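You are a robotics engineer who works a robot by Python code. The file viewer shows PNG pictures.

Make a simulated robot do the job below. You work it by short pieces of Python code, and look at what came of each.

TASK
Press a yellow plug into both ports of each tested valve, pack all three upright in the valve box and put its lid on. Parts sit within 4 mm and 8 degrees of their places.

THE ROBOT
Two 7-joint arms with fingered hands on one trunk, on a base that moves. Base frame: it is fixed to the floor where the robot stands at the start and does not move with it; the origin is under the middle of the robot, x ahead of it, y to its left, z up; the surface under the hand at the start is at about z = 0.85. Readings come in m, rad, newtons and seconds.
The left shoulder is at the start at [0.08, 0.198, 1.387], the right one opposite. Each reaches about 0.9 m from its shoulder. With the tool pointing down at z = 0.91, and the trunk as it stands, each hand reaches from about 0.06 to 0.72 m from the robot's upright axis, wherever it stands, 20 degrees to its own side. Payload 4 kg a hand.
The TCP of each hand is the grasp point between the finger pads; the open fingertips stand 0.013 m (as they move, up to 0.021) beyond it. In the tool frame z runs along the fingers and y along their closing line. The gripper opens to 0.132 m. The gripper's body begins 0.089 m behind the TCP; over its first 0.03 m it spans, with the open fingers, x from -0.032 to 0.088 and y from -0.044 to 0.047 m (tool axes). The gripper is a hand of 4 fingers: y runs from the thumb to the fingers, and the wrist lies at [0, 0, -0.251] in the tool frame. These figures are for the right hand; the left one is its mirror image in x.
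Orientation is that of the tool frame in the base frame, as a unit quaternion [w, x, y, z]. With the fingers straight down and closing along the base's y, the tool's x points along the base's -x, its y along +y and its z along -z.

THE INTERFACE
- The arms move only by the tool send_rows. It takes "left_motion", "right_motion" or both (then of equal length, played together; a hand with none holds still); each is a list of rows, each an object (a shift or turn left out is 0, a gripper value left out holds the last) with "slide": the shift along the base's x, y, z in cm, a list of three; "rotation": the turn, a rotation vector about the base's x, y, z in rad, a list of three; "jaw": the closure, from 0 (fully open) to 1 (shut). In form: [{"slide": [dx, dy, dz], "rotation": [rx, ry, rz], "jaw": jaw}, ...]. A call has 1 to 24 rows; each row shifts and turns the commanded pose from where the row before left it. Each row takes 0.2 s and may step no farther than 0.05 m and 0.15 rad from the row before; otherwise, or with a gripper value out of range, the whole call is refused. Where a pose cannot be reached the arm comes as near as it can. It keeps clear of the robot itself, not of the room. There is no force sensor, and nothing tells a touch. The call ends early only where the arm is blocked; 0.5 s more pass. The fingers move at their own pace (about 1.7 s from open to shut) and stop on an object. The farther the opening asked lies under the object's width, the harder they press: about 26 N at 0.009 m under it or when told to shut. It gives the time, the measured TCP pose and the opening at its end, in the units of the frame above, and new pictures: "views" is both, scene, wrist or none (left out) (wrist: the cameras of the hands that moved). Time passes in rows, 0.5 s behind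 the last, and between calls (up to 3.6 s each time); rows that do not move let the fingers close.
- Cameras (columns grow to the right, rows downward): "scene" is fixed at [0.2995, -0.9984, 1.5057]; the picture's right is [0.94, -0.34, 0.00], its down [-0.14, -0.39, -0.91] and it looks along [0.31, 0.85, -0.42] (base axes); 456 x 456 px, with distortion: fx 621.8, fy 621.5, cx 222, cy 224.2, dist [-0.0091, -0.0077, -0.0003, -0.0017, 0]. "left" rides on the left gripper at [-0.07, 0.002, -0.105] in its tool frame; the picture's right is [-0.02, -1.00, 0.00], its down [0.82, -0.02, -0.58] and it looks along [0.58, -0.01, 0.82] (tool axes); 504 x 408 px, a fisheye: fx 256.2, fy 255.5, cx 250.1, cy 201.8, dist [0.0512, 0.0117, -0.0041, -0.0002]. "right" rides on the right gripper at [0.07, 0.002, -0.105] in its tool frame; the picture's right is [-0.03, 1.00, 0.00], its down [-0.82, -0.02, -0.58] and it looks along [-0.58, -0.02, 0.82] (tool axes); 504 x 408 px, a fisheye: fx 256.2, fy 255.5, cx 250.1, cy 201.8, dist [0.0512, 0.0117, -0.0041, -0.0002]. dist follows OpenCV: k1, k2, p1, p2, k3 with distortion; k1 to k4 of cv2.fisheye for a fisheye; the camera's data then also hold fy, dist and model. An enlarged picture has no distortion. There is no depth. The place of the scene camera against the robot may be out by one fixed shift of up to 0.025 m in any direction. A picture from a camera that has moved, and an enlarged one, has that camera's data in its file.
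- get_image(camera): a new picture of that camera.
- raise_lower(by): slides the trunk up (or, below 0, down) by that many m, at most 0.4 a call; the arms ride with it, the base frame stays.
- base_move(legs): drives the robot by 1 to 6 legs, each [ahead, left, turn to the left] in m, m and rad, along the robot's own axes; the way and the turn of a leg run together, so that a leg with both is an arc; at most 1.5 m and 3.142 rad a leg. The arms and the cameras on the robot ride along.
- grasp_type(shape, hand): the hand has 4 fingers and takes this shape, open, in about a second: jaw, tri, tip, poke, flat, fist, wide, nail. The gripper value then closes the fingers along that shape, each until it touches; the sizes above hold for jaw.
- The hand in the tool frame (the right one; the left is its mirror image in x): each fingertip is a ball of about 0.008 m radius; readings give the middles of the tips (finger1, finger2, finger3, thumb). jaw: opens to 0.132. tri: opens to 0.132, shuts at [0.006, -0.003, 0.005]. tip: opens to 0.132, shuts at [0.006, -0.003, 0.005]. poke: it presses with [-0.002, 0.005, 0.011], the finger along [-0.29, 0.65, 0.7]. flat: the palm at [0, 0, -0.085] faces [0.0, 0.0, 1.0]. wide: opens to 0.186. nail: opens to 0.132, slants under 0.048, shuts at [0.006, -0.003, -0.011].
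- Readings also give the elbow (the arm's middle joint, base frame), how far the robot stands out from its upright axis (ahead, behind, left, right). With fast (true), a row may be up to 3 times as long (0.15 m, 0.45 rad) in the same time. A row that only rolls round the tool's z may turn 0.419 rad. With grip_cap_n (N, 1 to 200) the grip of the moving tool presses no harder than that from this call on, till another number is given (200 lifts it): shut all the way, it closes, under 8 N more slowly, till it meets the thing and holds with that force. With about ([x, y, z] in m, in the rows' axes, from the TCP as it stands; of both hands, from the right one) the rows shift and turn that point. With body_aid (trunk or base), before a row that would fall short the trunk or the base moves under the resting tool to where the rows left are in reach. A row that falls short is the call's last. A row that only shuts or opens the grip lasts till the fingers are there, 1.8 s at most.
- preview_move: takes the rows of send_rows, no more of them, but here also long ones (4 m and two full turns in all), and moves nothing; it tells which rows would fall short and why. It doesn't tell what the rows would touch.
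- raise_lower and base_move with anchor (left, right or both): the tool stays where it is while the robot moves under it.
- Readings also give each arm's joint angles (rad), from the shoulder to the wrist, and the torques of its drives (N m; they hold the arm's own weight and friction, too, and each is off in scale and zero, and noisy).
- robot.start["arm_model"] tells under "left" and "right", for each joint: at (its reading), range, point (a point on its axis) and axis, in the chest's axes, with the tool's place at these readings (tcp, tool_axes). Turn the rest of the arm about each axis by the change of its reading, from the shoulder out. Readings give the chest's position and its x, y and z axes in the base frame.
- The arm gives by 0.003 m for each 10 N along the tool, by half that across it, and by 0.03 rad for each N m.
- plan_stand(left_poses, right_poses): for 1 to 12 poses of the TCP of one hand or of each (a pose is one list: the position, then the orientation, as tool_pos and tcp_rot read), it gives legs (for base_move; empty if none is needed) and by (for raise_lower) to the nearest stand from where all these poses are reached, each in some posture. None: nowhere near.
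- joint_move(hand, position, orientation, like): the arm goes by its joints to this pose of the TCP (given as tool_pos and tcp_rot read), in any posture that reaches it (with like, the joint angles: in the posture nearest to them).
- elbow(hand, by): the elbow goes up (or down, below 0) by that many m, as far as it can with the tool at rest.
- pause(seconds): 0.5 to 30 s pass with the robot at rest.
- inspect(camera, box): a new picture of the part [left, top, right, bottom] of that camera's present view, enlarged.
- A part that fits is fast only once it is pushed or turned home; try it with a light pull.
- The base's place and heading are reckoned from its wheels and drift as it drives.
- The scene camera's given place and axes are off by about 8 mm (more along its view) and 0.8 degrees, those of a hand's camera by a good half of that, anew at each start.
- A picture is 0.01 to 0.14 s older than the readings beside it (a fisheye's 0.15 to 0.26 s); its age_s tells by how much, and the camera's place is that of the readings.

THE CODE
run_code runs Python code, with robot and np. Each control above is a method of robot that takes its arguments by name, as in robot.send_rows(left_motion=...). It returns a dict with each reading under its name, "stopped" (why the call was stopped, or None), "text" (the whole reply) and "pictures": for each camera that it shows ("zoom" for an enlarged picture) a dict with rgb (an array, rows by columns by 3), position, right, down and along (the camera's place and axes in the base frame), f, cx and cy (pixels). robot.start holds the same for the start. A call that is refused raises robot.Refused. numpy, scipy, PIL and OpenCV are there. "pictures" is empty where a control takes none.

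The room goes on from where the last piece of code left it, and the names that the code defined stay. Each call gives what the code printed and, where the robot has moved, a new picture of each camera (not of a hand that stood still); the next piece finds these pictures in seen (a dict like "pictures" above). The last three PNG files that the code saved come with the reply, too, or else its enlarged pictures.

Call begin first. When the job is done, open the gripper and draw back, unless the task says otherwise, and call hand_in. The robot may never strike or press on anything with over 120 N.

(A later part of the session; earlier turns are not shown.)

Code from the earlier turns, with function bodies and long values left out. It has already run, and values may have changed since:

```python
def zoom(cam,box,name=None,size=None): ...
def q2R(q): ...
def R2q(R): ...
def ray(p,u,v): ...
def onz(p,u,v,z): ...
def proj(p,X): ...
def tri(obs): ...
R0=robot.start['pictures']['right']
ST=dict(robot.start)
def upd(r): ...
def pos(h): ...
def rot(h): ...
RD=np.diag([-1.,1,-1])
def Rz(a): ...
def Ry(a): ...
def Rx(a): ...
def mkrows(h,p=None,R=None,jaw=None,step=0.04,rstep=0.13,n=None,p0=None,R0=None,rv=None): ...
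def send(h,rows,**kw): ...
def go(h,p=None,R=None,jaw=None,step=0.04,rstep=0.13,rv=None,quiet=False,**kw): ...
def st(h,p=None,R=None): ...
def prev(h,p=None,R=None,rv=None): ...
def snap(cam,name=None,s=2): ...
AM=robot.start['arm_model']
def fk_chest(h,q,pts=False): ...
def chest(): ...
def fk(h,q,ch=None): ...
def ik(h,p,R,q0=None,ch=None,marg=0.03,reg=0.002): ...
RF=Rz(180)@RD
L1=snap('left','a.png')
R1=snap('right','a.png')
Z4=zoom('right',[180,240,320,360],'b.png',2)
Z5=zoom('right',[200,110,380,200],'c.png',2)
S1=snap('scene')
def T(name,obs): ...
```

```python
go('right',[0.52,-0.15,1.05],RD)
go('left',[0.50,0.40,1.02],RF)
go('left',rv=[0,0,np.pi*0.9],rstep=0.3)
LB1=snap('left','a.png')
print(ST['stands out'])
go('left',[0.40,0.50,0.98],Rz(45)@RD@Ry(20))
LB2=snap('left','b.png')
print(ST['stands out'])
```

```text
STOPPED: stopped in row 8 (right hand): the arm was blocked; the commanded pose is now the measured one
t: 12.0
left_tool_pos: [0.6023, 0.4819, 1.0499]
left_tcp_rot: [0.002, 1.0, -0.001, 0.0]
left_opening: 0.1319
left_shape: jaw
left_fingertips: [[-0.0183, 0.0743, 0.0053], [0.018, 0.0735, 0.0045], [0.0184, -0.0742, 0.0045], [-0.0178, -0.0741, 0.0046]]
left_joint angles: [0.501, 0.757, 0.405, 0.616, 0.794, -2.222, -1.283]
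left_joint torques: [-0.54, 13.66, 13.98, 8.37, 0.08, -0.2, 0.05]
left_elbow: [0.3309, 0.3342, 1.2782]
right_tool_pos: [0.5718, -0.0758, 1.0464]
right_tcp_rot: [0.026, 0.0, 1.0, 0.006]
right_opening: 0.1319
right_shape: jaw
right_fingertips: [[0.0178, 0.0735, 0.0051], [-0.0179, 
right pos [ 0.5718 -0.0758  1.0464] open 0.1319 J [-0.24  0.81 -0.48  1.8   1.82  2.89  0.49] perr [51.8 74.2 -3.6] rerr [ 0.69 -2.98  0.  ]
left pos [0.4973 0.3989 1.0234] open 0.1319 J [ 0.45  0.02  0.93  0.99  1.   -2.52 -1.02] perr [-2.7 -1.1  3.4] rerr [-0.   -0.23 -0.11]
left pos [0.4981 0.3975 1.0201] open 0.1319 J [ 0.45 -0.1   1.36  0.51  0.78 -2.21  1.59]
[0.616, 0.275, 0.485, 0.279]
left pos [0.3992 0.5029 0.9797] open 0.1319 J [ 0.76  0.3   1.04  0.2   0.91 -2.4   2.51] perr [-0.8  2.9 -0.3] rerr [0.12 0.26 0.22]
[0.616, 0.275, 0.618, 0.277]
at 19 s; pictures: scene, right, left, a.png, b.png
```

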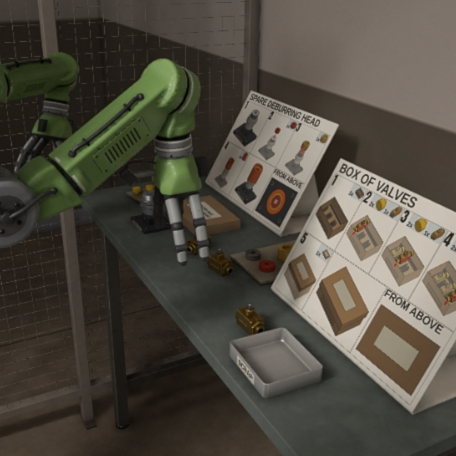

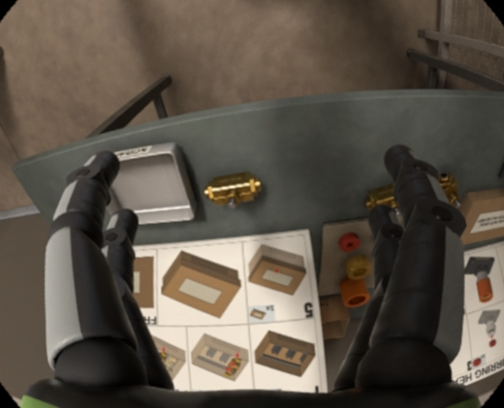

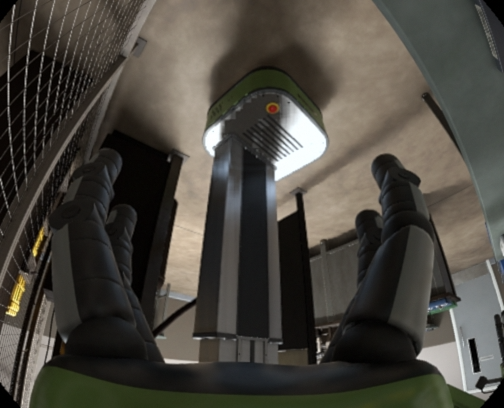

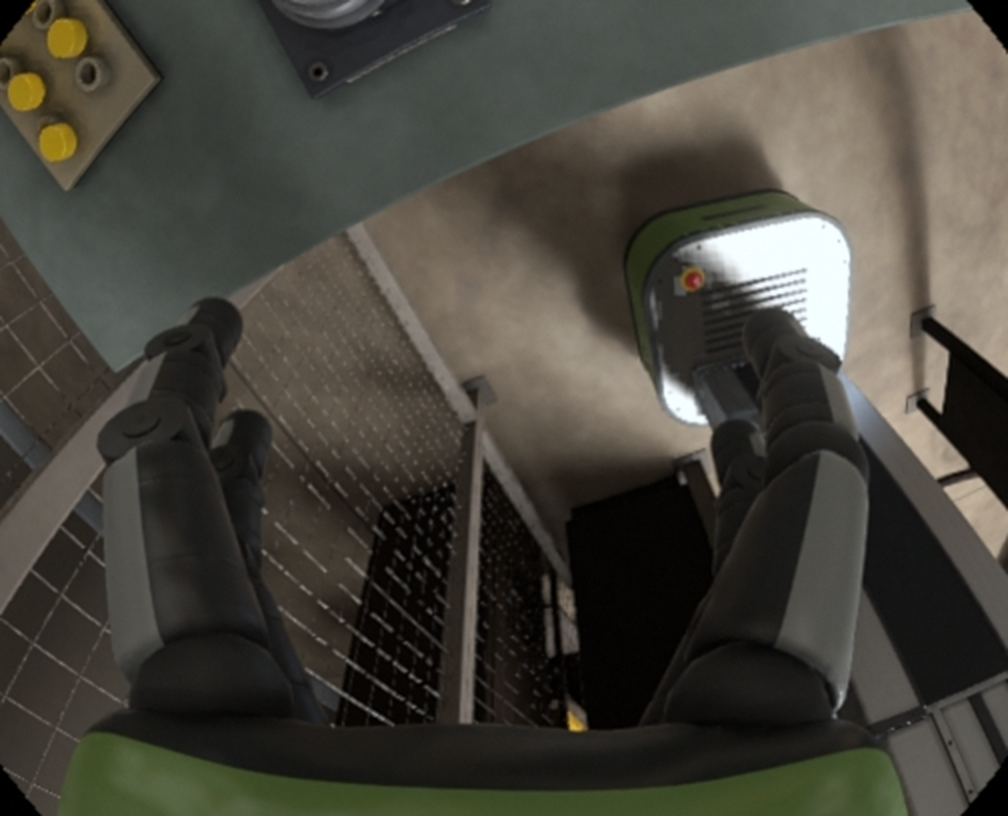

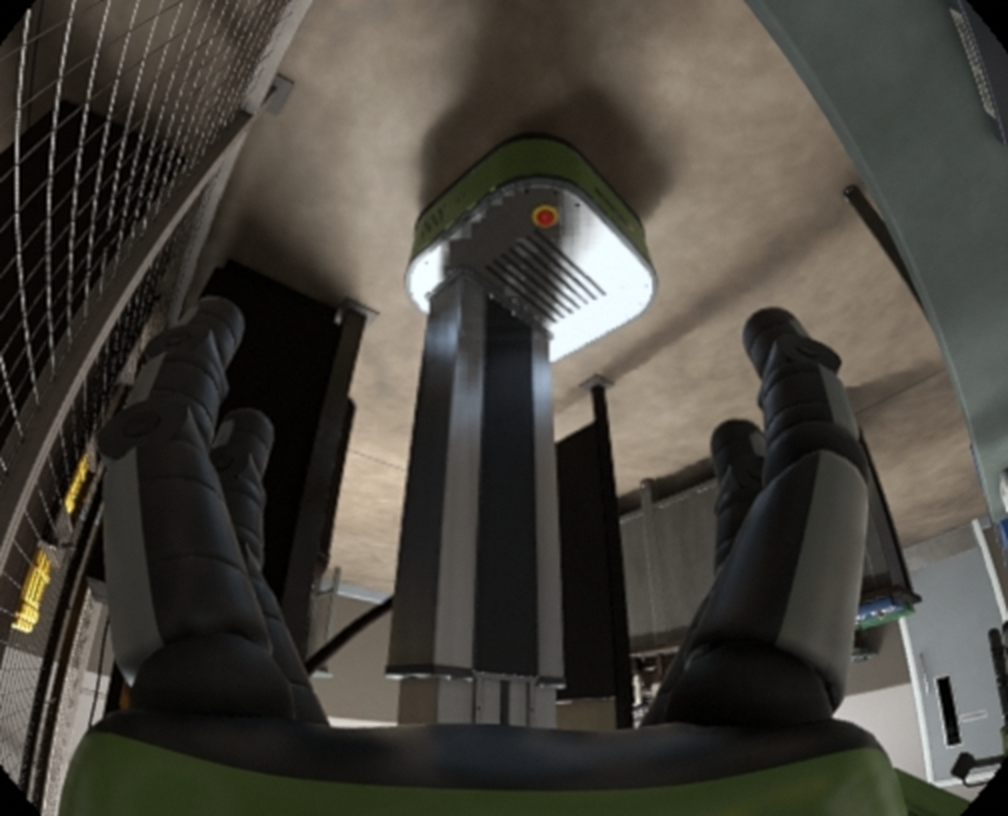

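```python
L0=robot.start['pictures']['left']
T('estop',[(LB1,346,139.5),(LB2,272.5,108),(L0,329,152)])
T('col front-left foot',[(LB1,352,183),(LB2,233,137),(L0,320,203)])
for uv in [(233,137),(275,168),(214,150),(268,89),(328,143),(205,140)]:
    print(uv,onz(LB2,*uv,0.27))
for uv in [(226,336),(281,340),(194,335)]:
    print(ray(LB2,*uv))
print('fence post',onz(LB1,238,200,0),onz(LB2,137,45,0),'leg',onz(LB1,178,115,0))
def go(h,p=None,R=None,jaw=None,step=0.04,rstep=0.13,rv=None,quiet=False,check=True,**kw):
    rows=mkrows(h,p,R,jaw,step,rstep,rv=rv)
    if check:
        pr=mkrows(h,p,R,None,step,rstep,rv=rv) if len(rows)<=24 else mkrows(h,p,R,None,n=24,rv=rv)
        t=robot.preview_move(**{h+'_motion':pr})['text']
        if 'every row is in reach' not in t:
            raise RuntimeError('not moved: '+t)
    r=send(h,rows,**kw)
    if not quiet: st(h,p,R)
    if r.get('stopped'): raise RuntimeError('stopped')
    return r
print(robot.preview_move(left_motion=mkrows('left',[0.5,0.4,1.0],RD)).keys())
```

```text
estop [0.1435 0.1273 0.2535] [1.1 0.3 1.4]
col front-left foot [-0.0849  0.1141  0.2318] [10.9  2.5 13.4]
(233, 137) [-0.0563  0.1357  0.27  ]
(275, 168) [-0.0503 -0.1227  0.27  ]
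(214, 150) [-0.1678  0.141   0.27  ]
(268, 89) [0.1908 0.2081 0.27  ]
(328, 143) [ 0.2153 -0.148   0.27  ]
(205, 140) [-0.151   0.2043  0.27  ]
(array([0.4707, 0.5755, 1.0561]), array([-0.7474, -0.6591, -0.0833]))
(array([0.4707, 0.5755, 1.0561]), array([-0.6002, -0.7967, -0.0705]))
(array([0.4707, 0.5755, 1.0561]), array([-0.8199, -0.567 , -0.0787]))
fence post [-0.1683  0.6625  0.    ] [-0.1426  0.6465  0.    ] leg [0.3591 0.7784 0.    ]
dict_keys(['stopped', 'text', 'every row is in reach', 'left fingertips at the last pose, as now bent (base frame)', 'pictures'])
at 19 s; pictures: scene
```

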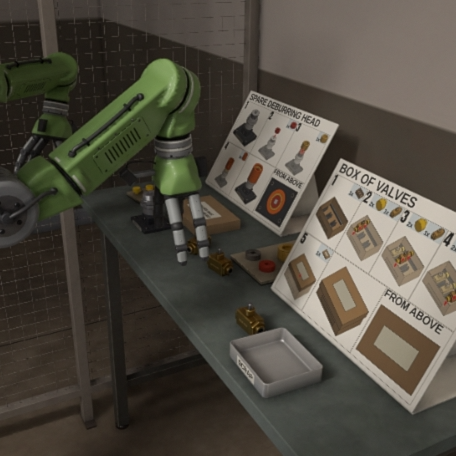

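```python
import time
go('left',[0.45,0.40,1.0],RD)
go('left',rv=[0,0,-np.pi],rstep=0.3)
def shape(h,s):
    upd(robot.grasp_type(shape=s,hand=h)); print(s,ST[h+'_opening'],ST[h+'_fingertips'])
def jaw(h,j,cap=None,quiet=False,n=1):
    kw={} if cap is None else {'grip_cap_n':cap}
    r=send(h,[{'jaw':float(j)}]*n,**kw)
    if not quiet: print('jaw',round(j,3),ST[h+'_opening'],ST[h+'_fingertips'])
    return r
shape('left','tri')
for j in (0.5,0.7,0.78,0.85): jaw('left',j)
snap('left','a.png')
shape('left','tip')
for j in (0.5,0.7,0.78,0.85): jaw('left',j)
snap('left','b.png')
shape('left','jaw')
for j in (0.5,0.7,0.78,0.85): jaw('left',j)
snap('left','c.png')
```

```text
left pos [0.4494 0.3986 1.0001] open 0.1319 J [ 0.5  -0.29  1.3   0.81  0.83 -2.29  1.9 ] perr [-0.6 -1.4  0.1] rerr [ 0.11  0.   -0.34]
left pos [0.4511 0.3977 1.001 ] open 0.1319 J [ 0.5  -0.06  0.76  1.29  1.1  -2.65 -0.97]
tri 0.1319 [[-0.0183, 0.0743, 0.0053], [0.018, 0.0735, 0.0045], [0.0184, -0.0742, 0.0045], [-0.0178, -0.0741, 0.0046]]
jaw 0.5 0.0643 [[-0.0186, 0.0405, 0.0045], [0.018, 0.0402, 0.0055], [0.0175, -0.0399, 0.0045], [-0.0172, -0.0404, 0.0061]]
jaw 0.7 0.0387 [[-0.0185, 0.0272, 0.0055], [0.0184, 0.0271, 0.0051], [0.0176, -0.027, 0.0047], [-0.0186, -0.0272, 0.0054]]
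jaw 0.78 0.0289 [[-0.0182, 0.0162, 0.0034], [0.0193, 0.0161, 0.003], [0.0175, -0.0153, 0.0024], [-0.0187, -0.0191, 0.0029]]
jaw 0.85 0.0199 [[-0.019, 0.0173, 0.0055], [0.0175, 0.0164, 0.0053], [0.0179, -0.0166, 0.0053], [-0.0182, -0.0183, 0.0051]]
tip 0.1214 [[-0.0183, 0.0735, 0.0064], [0.0185, 0.073, 0.0057], [0.0177, -0.0734, 0.0059], [-0.0183, -0.073, 0.0056]]
jaw 0.5 0.0651 [[-0.018, 0.0399, 0.0045], [0.018, 0.0398, 0.0048], [0.0182, -0.04, 0.0056], [-0.0174, -0.0406, 0.0047]]
jaw 0.7 0.0401 [[-0.0172, 0.0264, 0.0049], [0.0181, 0.0269, 0.0048], [0.0185, -0.0275, 0.0047], [-0.0181, -0.0267, 0.0057]]
jaw 0.78 0.0276 [[-0.0181, 0.0219, 0.0049], [0.0181, 0.0217, 0.0046], [0.018, -0.022, 0.0053], [-0.0178, -0.0217, 0.0049]]
jaw 0.85 0.0194 [[-0.0181, 0.0137, 0.0043], [0.0179, 0.0148, 0.0044], [0.0177, -0.0141, 0.004], [-0.018, -0.0148, 0.0036]]
jaw 0.1228 [[-0.0188, 0.0728, 0.0057], [0.0178, 0.0734, 0.006], [0.0179, -0.0727, 0.0066], [-0.0189, -0.0716, 0.0058]]
jaw 0.5 0.0666 [[-0.0181, 0.0409, 0.0062], [0.0172, 0.0415, 0.0059], [0.0183, -0.041, 0.0055], [-0.0186, -0.0424, 0.0047]]
jaw 0.7 0.0395 [[-0.018, 0.0274, 0.0049], [0.0173, 0.0272, 0.0053], [0.0184, -0.0271, 0.0044], [-0.0179, -0.0281, 0.0042]]
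jaw 0.78 0.0304 [[-0.0187, 0.0211, 0.0044], [0.0181, 0.0213, 0.0047], [0.018, -0.0215, 0.0054], [-0.0181, -0.0238, 0.0052]]
jaw 0.85 0.0205 [[-0.0177, 0.0154, 0.0043], [0.0181, 0.0164, 0.0038], [0.0175, -0.0159, 0.0038], [-0.0181, -0.0184, 0.005]]
at 42 s; pictures: scene, left, a.png, b.png, c.png
```

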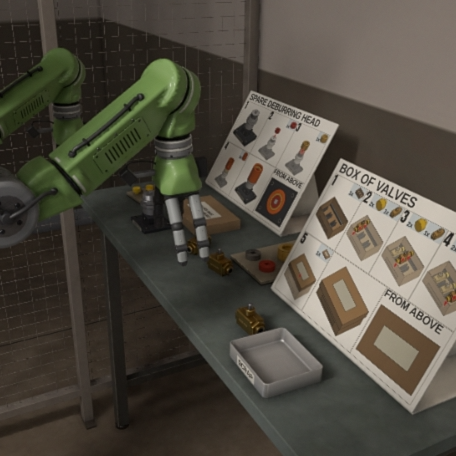

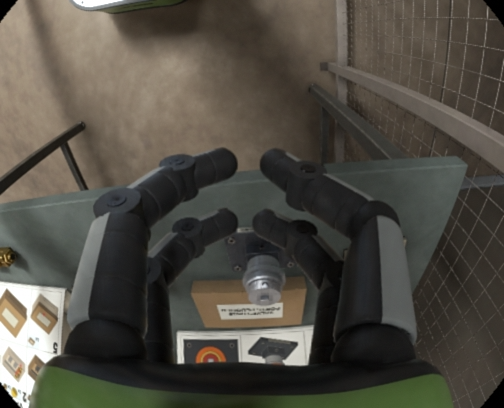

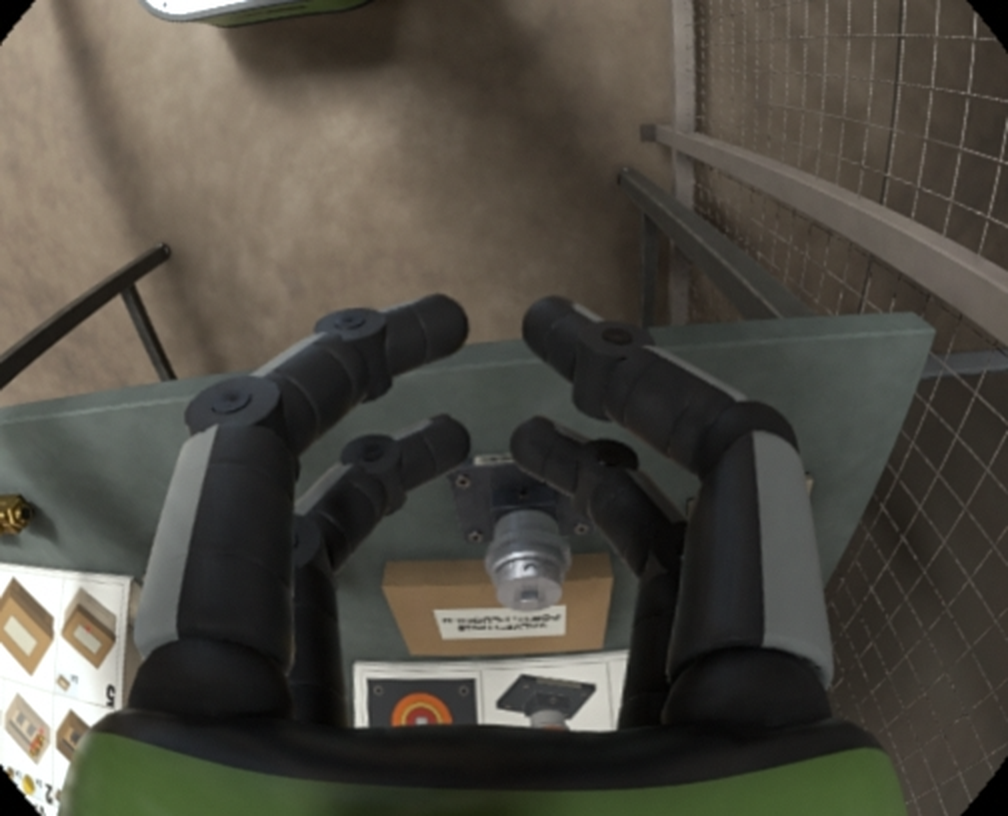

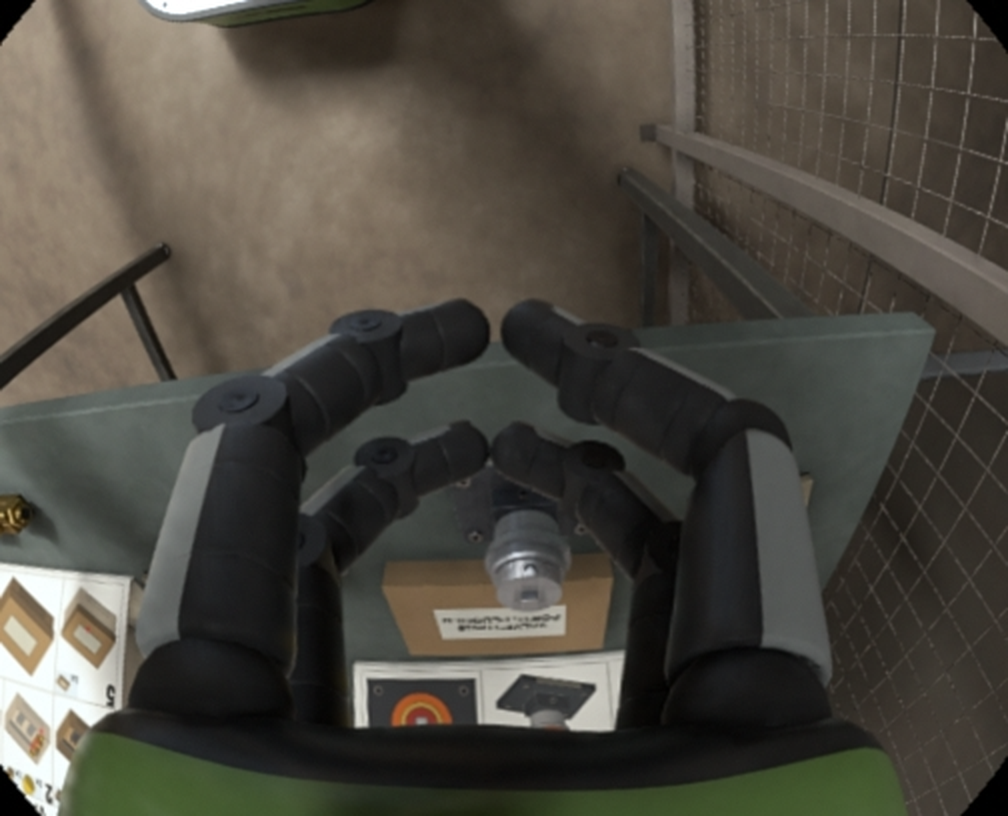

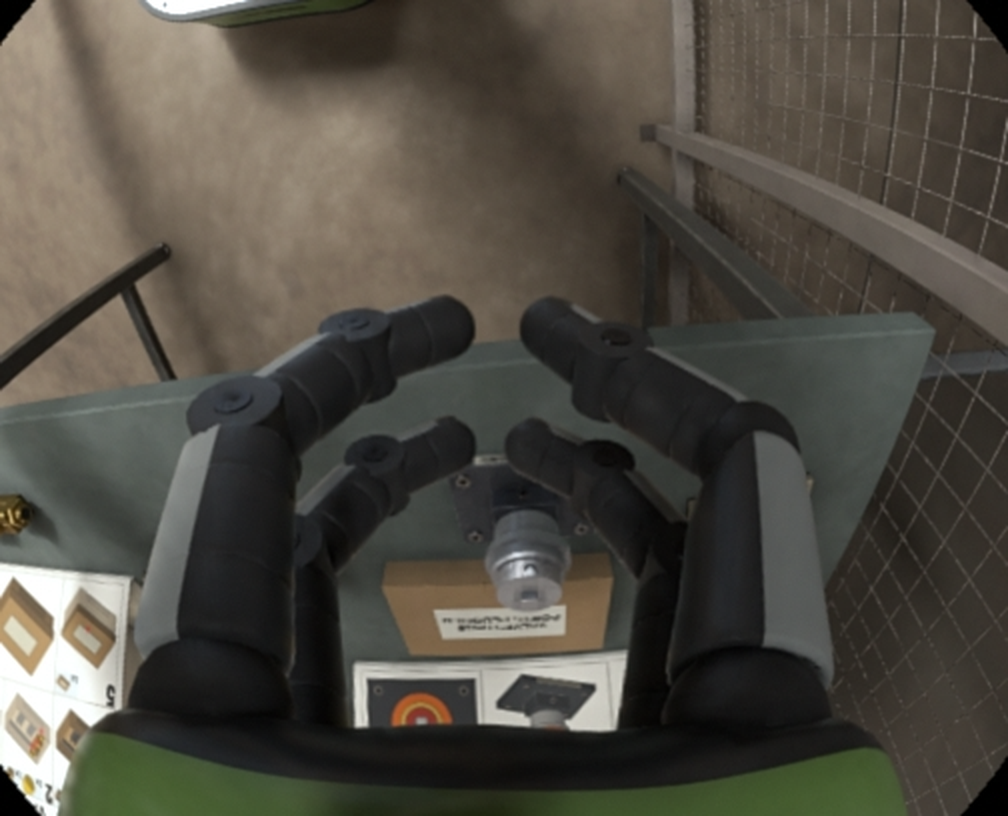

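```python
P=snap('left')
def intool(h,X): return rot(h).T@(np.array(X)-pos(h))
def ray_tool(h,p,u,v):
    o,d=ray(p,u,v); return rot(h).T@(o-pos(h)),rot(h).T@d
def ontoolx(h,p,u,v,x):
    o,d=ray_tool(h,p,u,v); return o+d*(x-o[0])/d[0]
for nm,uv,x in [('tip',(445,326),-0.018),('tipedge',(474,326),-0.018),('dip',(355,324),-0.027),('pip',(234,401),-0.029),('pipout',(188,420),-0.02),('prox out',(136,650),-0.02),('tipR',(549,326),-0.018),('dipR',(615,338),-0.027),('pipoutR',(798,440),-0.02)]:
    print(nm,ontoolx('left',P,uv[0]/2,uv[1]/2,x)*1000)
jaw('left',0)
print(robot.plan_stand(left_poses=[[0.69,0.6,0.88]+R2q(RF)],right_poses=[[0.70,-0.1,0.87]+R2q(RD)])['text'])
```

```text
tip [-18.      11.7281  -4.3734]
tipedge [-18.       5.3937  -4.1749]
dip [-27.      26.5341 -21.6537]
pip [-29.      37.6829 -49.6009]
pipout [-20.      52.6055 -42.8218]
prox out [-20.      39.3361 -84.1459]
tipR [-18.     -11.0836  -3.339 ]
dipR [-27.     -20.4183 -25.3435]
pipoutR [-20.     -49.9151 -45.1553]
jaw 0 0.132 [[-0.0179, 0.074, 0.0061], [0.0178, 0.0726, 0.0069], [0.0183, -0.0743, 0.0061], [-0.0182, -0.0737, 0.0059]]
legs: [[0.225, 0.15, 0.0]]
by: -0.1
at 44 s; pictures: scene, left
```

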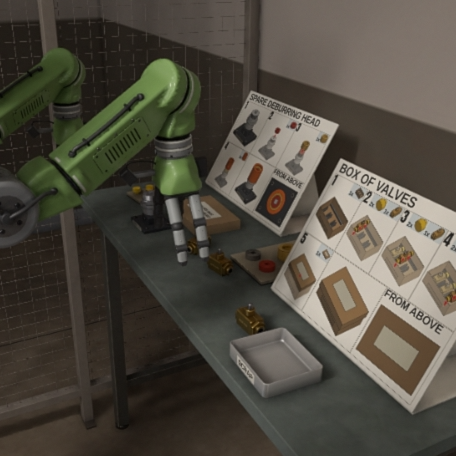

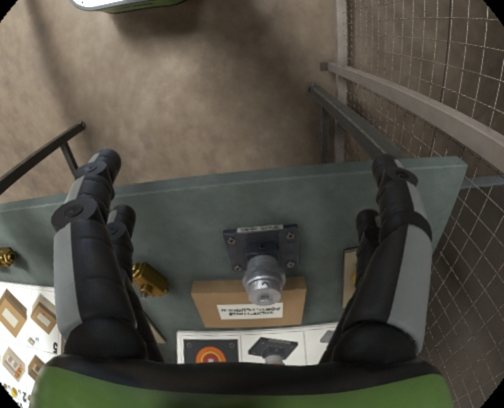

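```python
rng=np.random.default_rng(0)
def bestik(h,p,R,ch=None,n=6,marg=0.1,q0=None):
    best=None
    rg=np.array(AM[h]['range'])
    for i in range(n):
        qq=(np.array(ST[h+'_joint angles']) if q0 is None else q0) if i==0 else rng.uniform(rg[:,0]*0.8,rg[:,1]*0.8)
        q,e=ik(h,np.array(p),R,qq,ch,marg=marg)
        if best is None or e<best[1]: best=(q,e)
        if e<1e-3: break
    return best
t0=time.time()
for z in (0.87,0.95,1.0,1.05,1.1,1.15):
    s=''
    for r in (0.15,0.2,0.25,0.3,0.35,0.4,0.45,0.5,0.55,0.6,0.63):
        q,e=bestik('left',[0.08+r,0.198,z],RF,n=2)
        s+=' o' if e<1.5e-3 else ' .'
    print(z,s)
print(time.time()-t0)
```

```text
0.87  o o o o o o o o o . .
0.95  o o o o o o o o o o .
1.0  o o o o o o o o o o .
1.05  . . o o o o o o o o o
1.1  . . . . . o o o o o o
1.15  . . . . . . . o o o o
9.82767653465271
at 44 s; pictures: none, as the robot has not moved
```

```python
go('left',[0.42,0.24,1.02],RF)
r=upd(robot.elbow(hand='right',by=-0.05)); st('right')
prev('right',[0.44,-0.2,1.0],RD)
```

```text
left pos [0.4204 0.2398 1.0179] open 0.1320 J [ 0.13 -0.56  1.25  1.28  1.07 -2.6  -0.63] perr [ 0.4 -0.2 -2.1] rerr [-0.11  0.11 -0.23]
right pos [ 0.5704 -0.0749  1.0476] open 0.1319 J [-0.24  0.81 -0.48  1.79  1.82  2.89  0.5 ]
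right hand would fall short: row 1, 2, 3, 4 (row 1: joint 3, 6 at its end (1 is at the shoulder); short by 0.047 m and 0.017 rad; another posture of the arm reaches the last pose; with body_aid the robot looks for a place from which the rows are in reach)
right fingertips at the last pose, as now bent (base frame): [[0.421, -0.127, 0.997], [0.457, -0.127, 0.997], [0.457, -0.275, 0.996], [0.421, -0.275, 0.996]]
at 46 s; pictures: scene, left
```

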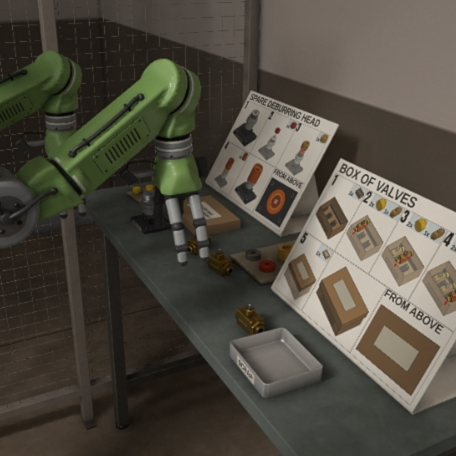

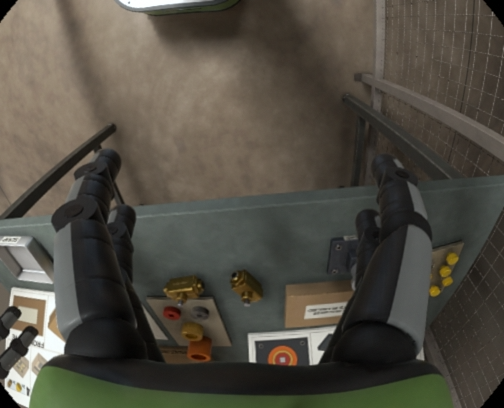

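```python
q,e=ik('right',np.array([0.46,-0.2,1.02]),RD,[0,-0.3,1.25,0.9,2.1,2.5,0.8],marg=0.2); print(q,e)
def jmove(h,p,R,like=None):
    kw={} if like is None else {'like':[float(x) for x in like]}
    r=upd(robot.joint_move(hand=h,position=[float(x) for x in p],orientation=R2q(R),**kw)); st(h,p,R); return r
jmove('right',[0.46,-0.2,1.02],RD,q)
print(ST['stands out'])
```

```text
[ 0.0075 -0.4436  1.3287  1.0266  2.183   2.4652  0.6052] 7.951515033115691e-08
right pos [ 0.4962 -0.1786  0.9983] open 0.1319 J [-0.05  0.5  -0.48  2.1   1.82  2.88  0.3 ] perr [ 36.2  21.4 -21.7] rerr [-0.23 -3.44  0.11]
[0.535, 0.275, 0.323, 0.275]
at 50 s; pictures: scene, right
```

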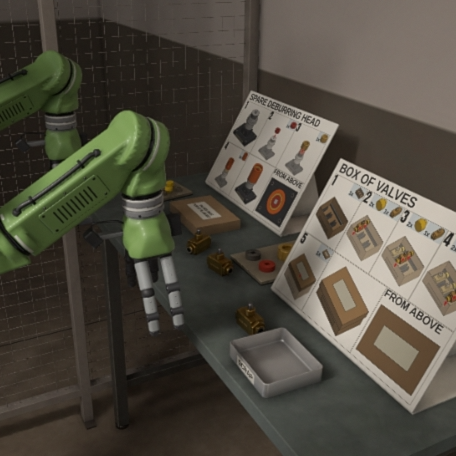

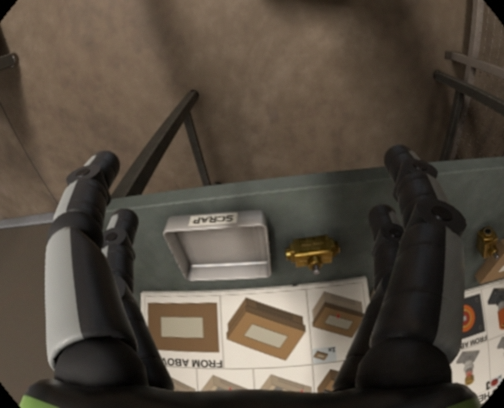

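```python
print(ST['text'])
r=upd(robot.pause(seconds=1)); print(r['text'])
```

```text
t: 49.7
left_tool_pos: [0.421, 0.2391, 1.0196]
left_tcp_rot: [0.001, 1.0, -0.002, -0.001]
left_opening: 0.132
left_shape: jaw
left_fingertips: [[-0.0179, 0.074, 0.0061], [0.0178, 0.0726, 0.0069], [0.0183, -0.0743, 0.0061], [-0.0182, -0.0737, 0.0059]]
left_joint angles: [0.124, -0.555, 1.251, 1.278, 1.066, -2.601, -0.632]
left_joint torques: [-0.51, 4.26, 12.65, 8.2, 0.01, -0.13, 0.02]
left_elbow: [0.1268, 0.2044, 1.1821]
right_tool_pos: [0.4962, -0.1786, 0.9983]
right_tcp_rot: [0.03, -0.001, 1.0, -0.002]
right_opening: 0.1319
right_shape: jaw
right_fingertips: [[0.0178, 0.0735, 0.0051], [-0.0179, 0.0734, 0.0055], [-0.0185, -0.0741, 0.0048], [0.0185, -0.0736, 0.0049]]
right_joint angles: [-0.049, 0.504, -0.482, 2.105, 1.815, 2.883, 0.297]
right_joint torques: [0.59, 11.05, 10.52, 4.66, -0.24, 0.09, 0.19]
right_elbow: [0.2005, -0.1932, 1.1193]
trunk travel left (down, up): [-0.842, -0.002]
robot x, y, heading: [0.004, 0.0026, 0.005]
stands out: [0.535, 0.275, 0.323, 0.275]
chest position: [0.0032, 0.0013, 1.4334]
chest axes: [[1.0, 0.0, -0.0021], [0.0, 1.0, -0.0002], [0.0021, 0.0002, 1.0]]
t: 50.7
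left_tool_pos: [0.4208, 0.2391, 1.0197]
left_tcp_rot: [0.001, 1.0, -0.002, -0.001]
left_opening: 0.132
left_shape: jaw
left_fingertips: [[-0.0179, 0.074, 0.0061], [0.0178, 0.0726, 0.0069], [0.0183, -0.0743, 0.0061], [-0.0182, -0.0737, 0.0059]]
left_joint angles: [0.124, -0.555, 1.251, 1.279, 1.066, -2.601, -0.632]
left_joint torques: [-0.62, 4.33, 12.29, 7.74, -0.02, -0.09, 0.02]
left_elbow: [0.1276, 0.2054, 1.1863]
right_tool_pos: [0.496, -0.1787, 0.9983]
right_tcp_rot: [0.03, -0.001, 1.0, -0.002]
right_opening: 0.1319
right_shape: jaw
right_fingertips: [[0.0178, 0.0735, 0.0051], [-0.0179, 0.0734, 0.0055], [-0.0185, -0.0741, 0.0048], [0.0185, -0.0736, 0.0049]]
right_joint angles: [-0.049, 0.504, -0.482, 2.107, 1.815, 2.883, 0.297]
right_joint torques: [0.59, 11.1, 11.14, 4.6, -0.13, 0.01, 0.18]
right_elbow: [0.2005, -0.1932, 1.1193]
trunk travel left (down, up): [-0.842, -0.002]
robot x, y, heading: [0.004, 0.0026, 0.005]
stands out: [0.535, 0.275, 0.323, 0.275]
chest position: [0.0029, 0.0012, 1.4334]
chest axes: [[1.0, 0.0, -0.0019], [0.0, 1.0, -0.0001], [0.0019, 0.0001, 1.0]]
at 51 s; pictures: scene
```

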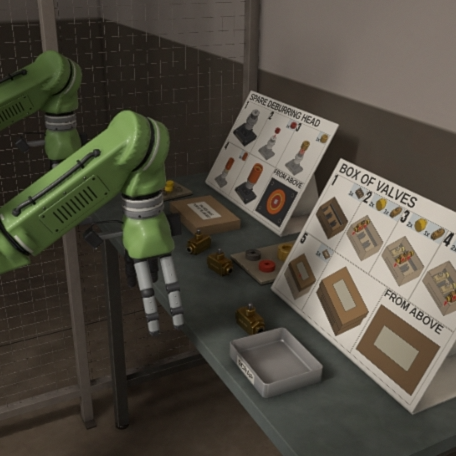

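```python
for h in ('left','right'):
    p,R,Pj=fk_chest(h,ST[h+'_joint angles'],True); c,A=chest()
    print(h,c+A@p,pos(h)); print(Pj@A.T+c, ST[h+'_elbow'])
p,R,Pj=fk_chest('right',q,True); print(Pj@A.T+c)
prev('right',[0.496,-0.18,0.95],RD)
prev('right',[0.6,-0.18,1.0],RD)
```

```text
left [0.4185 0.2397 1.0211] [0.4208 0.2391 1.0197]
[[ 0.0789  0.1972  1.5338]
 [ 0.079   0.1973  1.4338]
 [-0.0086  0.1865  1.2909]
 [ 0.1257  0.2033  1.1853]
 [ 0.2289  0.2162  1.1907]
 [ 0.418   0.2397  1.2725]
 [ 0.4182  0.2397  1.2025]] [0.1276, 0.2054, 1.1863]
right [ 0.4937 -0.1792  0.9998] [ 0.496  -0.1787  0.9983]
[[ 0.0789 -0.1979  1.5335]
 [ 0.079  -0.1978  1.4334]
 [ 0.1602 -0.1937  1.2864]
 [ 0.2    -0.1916  1.1194]
 [ 0.3018 -0.1866  1.1406]
 [ 0.4775 -0.1781  1.2506]
 [ 0.482  -0.1784  1.1808]] [0.2005, -0.1932, 1.1193]
[[ 0.0789 -0.1979  1.5335]
 [ 0.079  -0.1978  1.4334]
 [ 0.0071 -0.1971  1.2816]
 [ 0.1599 -0.1982  1.2033]
 [ 0.2639 -0.199   1.202 ]
 [ 0.4594 -0.2005  1.2715]
 [ 0.4594 -0.2005  1.2015]]
every row is in reach
right fingertips at the last pose, as now bent (base frame): [[0.442, -0.127, 0.971], [0.478, -0.127, 0.968], [0.478, -0.275, 0.968], [0.442, -0.275, 0.97]]
every row is in reach
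right fingertips at the last pose, as now bent (base frame): [[0.546, -0.127, 1.021], [0.582, -0.127, 1.018], [0.582, -0.275, 1.018], [0.546, -0.275, 1.02]]
at 51 s; pictures: scene
```

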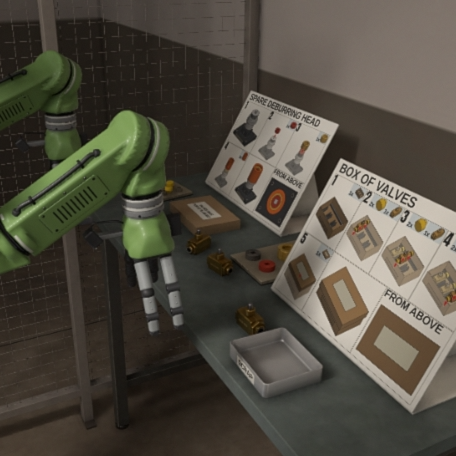

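```python
send('right',[{'slide':[-1,0,-3]}]*4); st('right')
r=upd(robot.elbow(hand='right',by=-0.1)); st('right'); print(ST['right_elbow'],ST['chest position'])
q,e=ik('right',np.array([0.42,-0.2,0.92]),RD,[0,-0.4,1.2,0.9,2.1,2.5,0.8],marg=0.2); print(q,e)
jmove('right',[0.42,-0.2,0.92],RD,q); print(ST['right_elbow'],ST['chest position'])
```

```text
right pos [ 0.4209 -0.2007  0.9009] open 0.1319 J [ 0.01  0.25 -0.48  2.1   2.24  2.38  0.66]
right pos [ 0.421  -0.2002  0.9013] open 0.1319 J [ 0.01  0.25 -0.48  2.1   2.24  2.39  0.66]
[0.1211, -0.1983, 1.0981] [0.0022, -0.0002, 1.4328]
[ 0.0032 -0.5237  1.0716  1.1674  2.4085  2.126   0.8353] 2.182663068418128e-07
right pos [ 0.4199 -0.1998  0.9252] open 0.1319 J [ 0.01  0.26 -0.48  2.17  2.13  2.53  0.56] perr [-0.1  0.2  5.2] rerr [0. 0. 0.]
[0.1203, -0.1999, 1.1011] [0.0022, -0.0001, 1.4328]
at 57 s; pictures: scene, right
```

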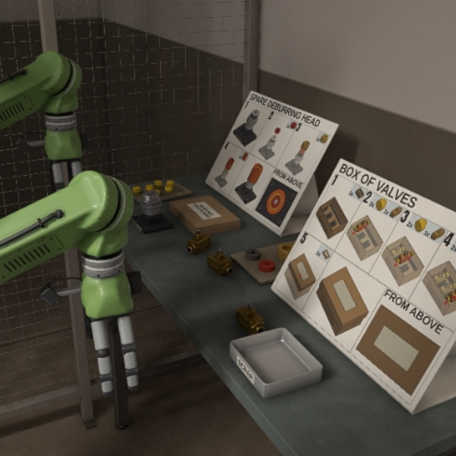

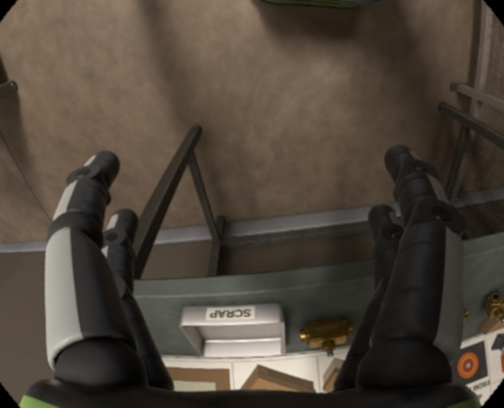

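```python
t0=ST['t']
r=upd(robot.elbow(hand='right',by=0.1)); st('right'); print(ST['right_elbow'],ST['t']-t0,r['text'][:200])
t0=ST['t']
q,e=ik('right',np.array([0.42,-0.25,0.98]),RD,[0,-0.5,1.5,0.6,2.1,2.5,0.8],marg=0.1); print(q,e)
jmove('right',[0.42,-0.25,0.98],RD,q); print(ST['right_elbow'],ST['t']-t0,ST['right_joint torques'])
```

```text
right pos [ 0.4197 -0.2002  0.9267] open 0.1319 J [ 0.01  0.26 -0.48  2.17  2.12  2.55  0.54]
[0.1203, -0.1999, 1.1011] 2.799999999999997 t: 59.9
left_tool_pos: [0.4208, 0.239, 1.0197]
left_tcp_rot: [0.001, 1.0, -0.002, -0.001]
left_opening: 0.132
left_shape: jaw
left_fingertips: [[-0.0179, 0.074, 0.0061], [0.0178, 0.0726, 0.0069], [0.0
[ 0.1484 -0.6897  1.4887  0.9518  2.375   2.1817  0.6567] 2.331565883692661e-07
Traceback (most recent call last):
  File "code20", line 6, in <module>
    jmove('right',[0.42,-0.25,0.98],RD,q); print(ST['right_elbow'],ST['t']-t0,ST['right_joint torques'])
    ~~~~~^^^^^^^^^^^^^^^^^^^^^^^^^^^^^^^^
  File "code16", line 5, in jmove
    r=upd(robot.joint_move(hand=h,position=[float(x) for x in p],orientation=R2q(R),**kw)); st(h,p,R); return r
          ~~~~~~~~~~~~~~~~^^^^^^^^^^^^^^^^^^^^^^^^^^^^^^^^^^^^^^^^^^^^^^^^^^^^^^^^^^^^^^^
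Refused: it found no way there; nothing moved
at 60 s; pictures: scene
```

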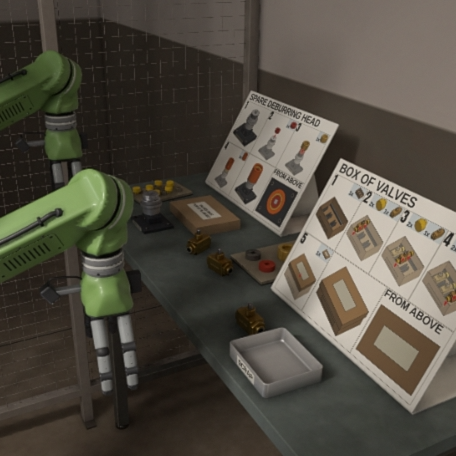

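```python
go('right',[0.52,-0.2,0.98],RD)
go('right',[0.64,-0.2,1.02],RD)
for i in range(5):
    r=send('right',[{'slide':[1,0,0]}]); st('right'); print(ST['chest position'],ST['right_joint torques'])
    if ST['right_joint angles'][2]>-0.05 or r['stopped']: break
```

```text
right pos [ 0.5184 -0.2002  0.9821] open 0.1319 J [ 0.01  0.59 -0.47  1.92  1.94  2.76  0.36] perr [-1.6 -0.2  2.1] rerr [0.   0.11 0.  ]
right pos [ 0.6408 -0.1991  1.0159] open 0.1319 J [ 0.    0.94 -0.35  1.31  2.2   2.44  0.63] perr [ 0.8  0.9 -4.1] rerr [0.   0.23 0.  ]
right pos [ 0.6501 -0.1989  1.0156] open 0.1319 J [ 0.    0.97 -0.33  1.25  2.22  2.42  0.64]
[0.0035, -0.0003, 1.4164] [0.79, 16.83, 16.48, 5.01, -0.18, 0.09, 0.21]
right pos [ 0.6595 -0.1992  1.0153] open 0.1319 J [ 0.    1.   -0.32  1.19  2.23  2.4   0.66]
[0.0033, 0.0007, 1.4059] [0.77, 17.39, 17.08, 5.03, -0.14, 0.15, 0.19]
right pos [ 0.672  -0.1993  1.0153] open 0.1319 J [ 0.    1.05 -0.31  1.12  2.25  2.37  0.68]
[0.0044, 0.0003, 1.3976] [1.3, 17.97, 17.39, 5.14, -0.18, 0.11, 0.16]
right pos [ 0.6811 -0.1999  1.0161] open 0.1319 J [ 0.    1.09 -0.3   1.05  2.27  2.35  0.69]
[0.0054, -0.0006, 1.3887] [0.95, 17.93, 17.1, 5.19, -0.18, 0.18, 0.12]
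right pos [ 0.6916 -0.201   1.0153] open 0.1319 J [ 0.    1.14 -0.3   0.95  2.33  2.26  0.75]
[0.0054, -0.0006, 1.3887] [0.92, 18.4, 18.05, 5.27, -0.22, 0.15, 0.18]
at 67 s; pictures: scene, right
```

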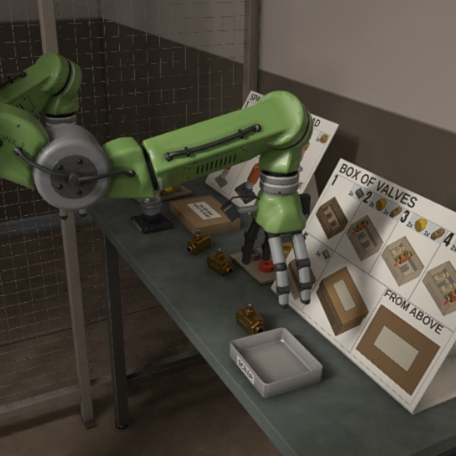

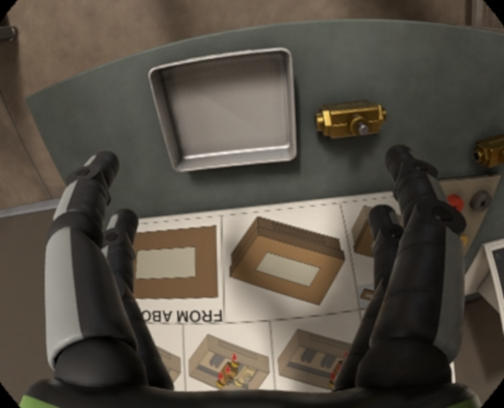

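```python
zA=zoom('right',[305,85,400,155],'a.png',2)
q0=np.array(ST['right_joint angles'])
q,e=ik('right',np.array([0.67,-0.2,1.03]),RD,[0,0.6,0.7,0.5,2.3,2.2,0.75],marg=0.1); print(q,e)
print([fk('right',q0+(q-q0)*s)[0] for s in (0.25,0.5,0.75)])
t0=ST['t']
jmove('right',[0.67,-0.2,1.03],RD,q); print(ST['right_elbow'],ST['t']-t0,ST['right_joint torques'])
```

```text
[0.0009 0.719  0.607  0.4441 2.3572 2.2109 0.7862] 1.0202825547035138e-07
[array([ 0.6907, -0.2017,  1.0184]), array([ 0.6877, -0.2011,  1.0205]), array([ 0.6807, -0.2006,  1.0244])]
right pos [ 0.6738 -0.2002  1.03  ] open 0.1319 J [ 0.    1.07 -0.33  1.12  2.26  2.36  0.68] perr [ 3.8 -0.2  0. ] rerr [0.   0.11 0.  ]
[0.366, -0.197, 1.231] 2.0999999999999943 [0.54, 18.33, 16.82, 5.27, -0.2, 0.23, 0.16]
at 69 s; pictures: scene, right, a.png
```

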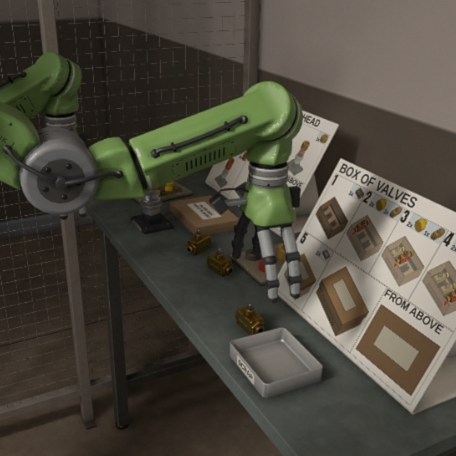

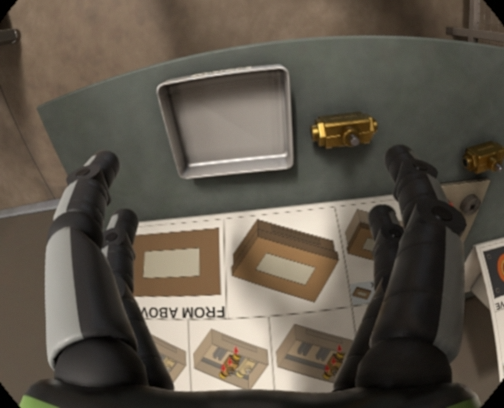

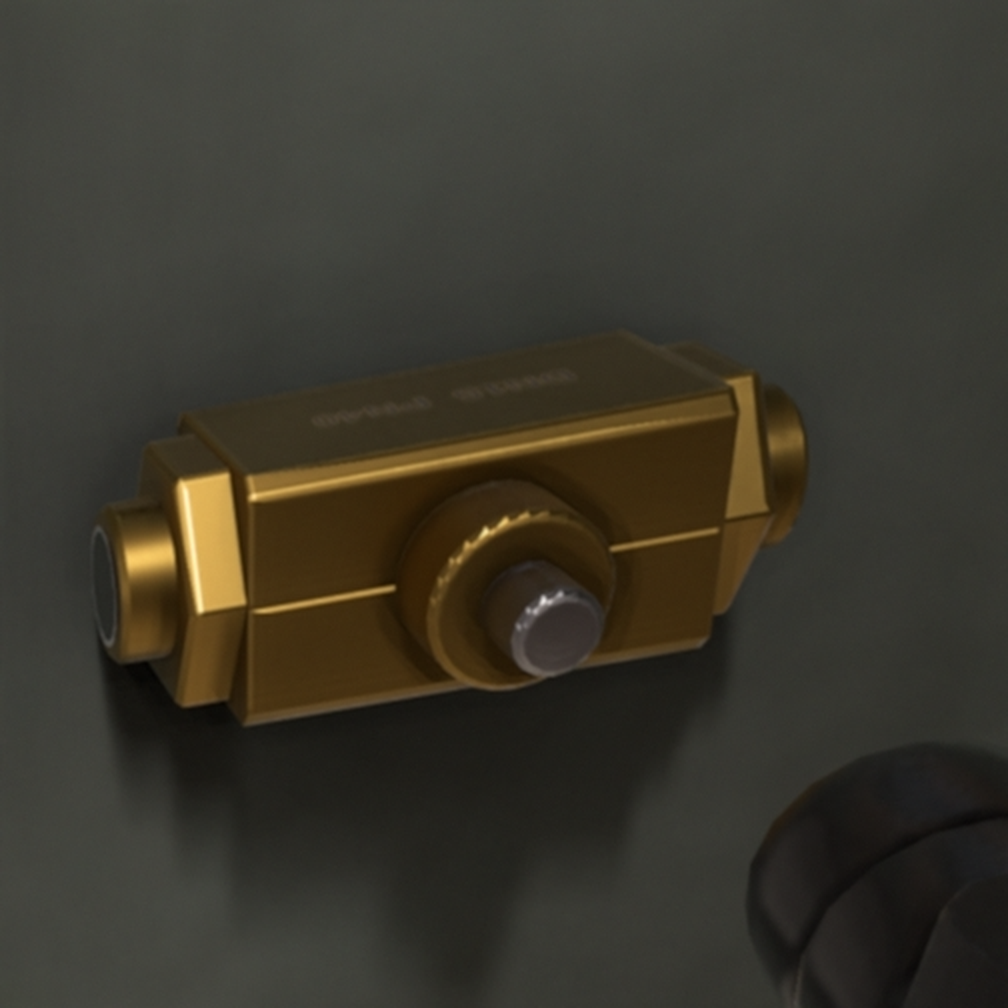

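```python
go('right',[0.53,-0.2,0.99],RD)
r=upd(robot.base_move(legs=[[0.0,0.21,0.0],[0.20,0.0,0.122]]))
print(r['text'])
```

```text
right pos [ 0.5257 -0.2009  0.9913] open 0.1319 J [ 0.01  0.62 -0.48  1.93  1.83  2.88  0.25] perr [-4.3 -0.9  1.3] rerr [ 0.   -0.34  0.11]
t: 74.4
left_tool_pos: [0.5964, 0.5123, 1.0164]
left_tcp_rot: [0.001, 0.998, 0.058, -0.002]
left_opening: 0.132
left_shape: jaw
left_fingertips: [[-0.0179, 0.074, 0.0061], [0.0178, 0.0726, 0.0069], [0.0183, -0.0743, 0.0061], [-0.0182, -0.0737, 0.0059]]
left_joint angles: [0.124, -0.524, 1.21, 1.325, 1.147, -2.695, -0.553]
left_joint torques: [-0.11, 4.37, 12.21, 7.83, 0.08, -0.21, 0.05]
left_elbow: [0.3081, 0.4396, 1.1714]
right_tool_pos: [0.7549, 0.0883, 0.989]
right_tcp_rot: [0.0, -0.061, 0.998, 0.0]
right_opening: 0.1319
right_shape: jaw
right_fingertips: [[0.0178, 0.0735, 0.0051], [-0.0179, 0.0734, 0.0055], [-0.0185, -0.0741, 0.0048], [0.0185, -0.0736, 0.0049]]
right_joint angles: [0.009, 0.628, -0.482, 1.923, 1.824, 2.883, 0.243]
right_joint torques: [0.32, 11.92, 11.72, 4.8, -0.15, 0.08, 0.24]
right_elbow: [0.4681, 0.0568, 1.1269]
trunk travel left (down, up): [-0.833, 0.007]
robot x, y, heading: [0.2057, 0.2263, 0.122]
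stands out: [0.583, 0.275, 0.323, 0.284]
chest position: [0.2108, 0.2251, 1.4243]
chest axes: [[0.9926, 0.1212, -0.0041], [-0.1212, 0.9926, -0.0003], [0.004, 0.0008, 1.0]]
at 74 s; pictures: scene, right, left
```

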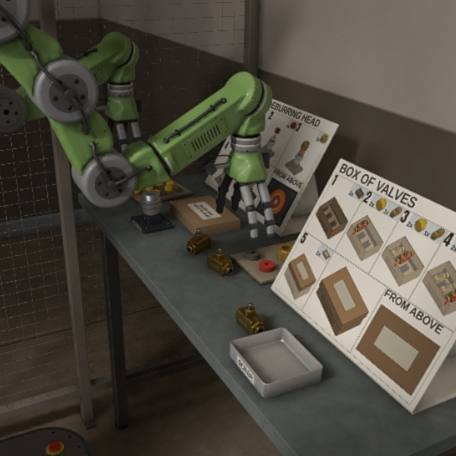

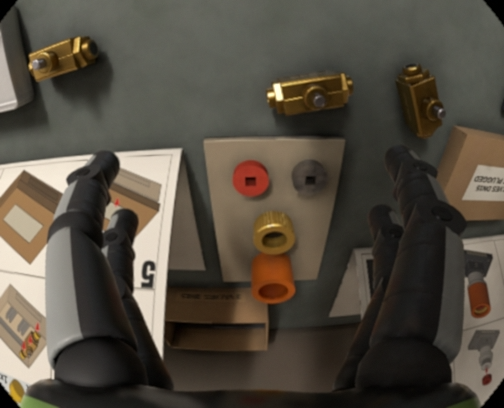

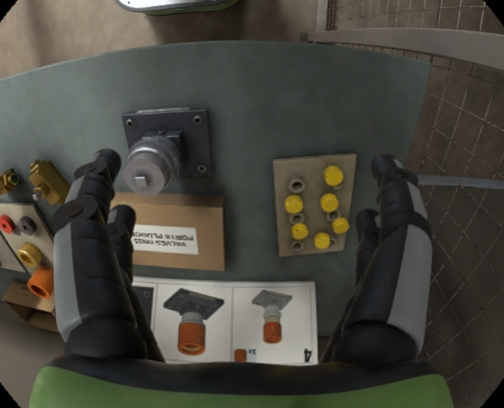

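```python
TH=7.0
def zoomat(cam,X,half,name=None,size=2,P=None):
    # enlarged picture centred on world point X, half = half width in pixels of the raw picture
    P=P or campose(cam); u,v=proj(P,X); W,H=(456,456) if cam=='scene' else (504,408)
    l=int(round(np.clip(u-half,0,W-2*half))); t=int(round(np.clip(v-half,0,H-2*half)))
    p=zoom(cam,[l,t,l+2*half,t+2*half],name,size); p['cam']=cam
    if cam!='scene': p['tp']=pos(cam).copy(); p['tR']=rot(cam).copy()
    return p
def campose(cam):
    p=robot.get_image(camera=cam)['pictures'][cam]; return p
def camnom(h):
    P=campose(h); Rc=np.array([P['right'],P['down'],P['along']]).T
    return intool(h,P['position']),rot(h).T@Rc
CN={h:camnom(h) for h in('left','right')}; print(CN)
def viewpose(h,R,X,d,uv=(0,0)):
    c,Rc=CN[h]; dirc=np.array([uv[0],uv[1],1.]); dirc/=np.linalg.norm(dirc)
    return np.array(X)-R@(c+Rc@dirc*d)
LAB=onz(seen['left'],165,240,0.88); print(LAB)
for yaw,tilt,roll in [(0,0,0),(0,-25,0),(40,0,0),(80,0,0),(-40,0,0),(-80,0,0),(0,0,25),(0,0,-25),(120,-15,0),(-120,-15,0)]:
    R=Rz(TH+yaw)@RF@Ry(tilt)@Rx(roll)
    print(yaw,tilt,roll,viewpose('left',R,LAB,0.26,(0,-0.15)),R[:,2])
```

```text
{'left': (array([-0.0706,  0.0011, -0.1034]), array([[-0.0289,  0.8152,  0.5784],
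       [-0.9996, -0.0229, -0.0177],
       [-0.0011, -0.5787,  0.8155]])), 'right': (array([ 0.0699, -0.0002, -0.1043]), array([[-0.024 , -0.8152, -0.5787],
       [ 0.9997, -0.0189, -0.0151],
       [ 0.0013, -0.5788,  0.8154]]))}
[0.7723 0.4241 0.88  ]
0 0 0 [0.7263 0.4158 1.0086] [ 0.  0. -1.]
0 -25 0 [0.7846 0.423  1.0163] [-0.4195 -0.0515 -0.9063]
40 0 0 [0.7424 0.3882 1.0086] [ 0.  0. -1.]
80 0 0 [0.7725 0.3773 1.0086] [ 0.  0. -1.]
-40 0 0 [0.7318 0.4473 1.0086] [ 0.  0. -1.]
-80 0 0 [0.7562 0.468  1.0086] [ 0.  0. -1.]
0 0 25 [0.7329 0.3621 0.9954] [-0.0515  0.4195 -0.9063]
0 0 -25 [0.7197 0.47   0.9977] [ 0.0515 -0.4195 -0.9063]
120 -15 0 [0.7815 0.4162 1.0163] [ 0.1558 -0.2067 -0.9659]
-120 -15 0 [0.7745 0.436  1.0163] [ 0.1011  0.2382 -0.9659]
at 74 s; pictures: none, as the robot has not moved
```

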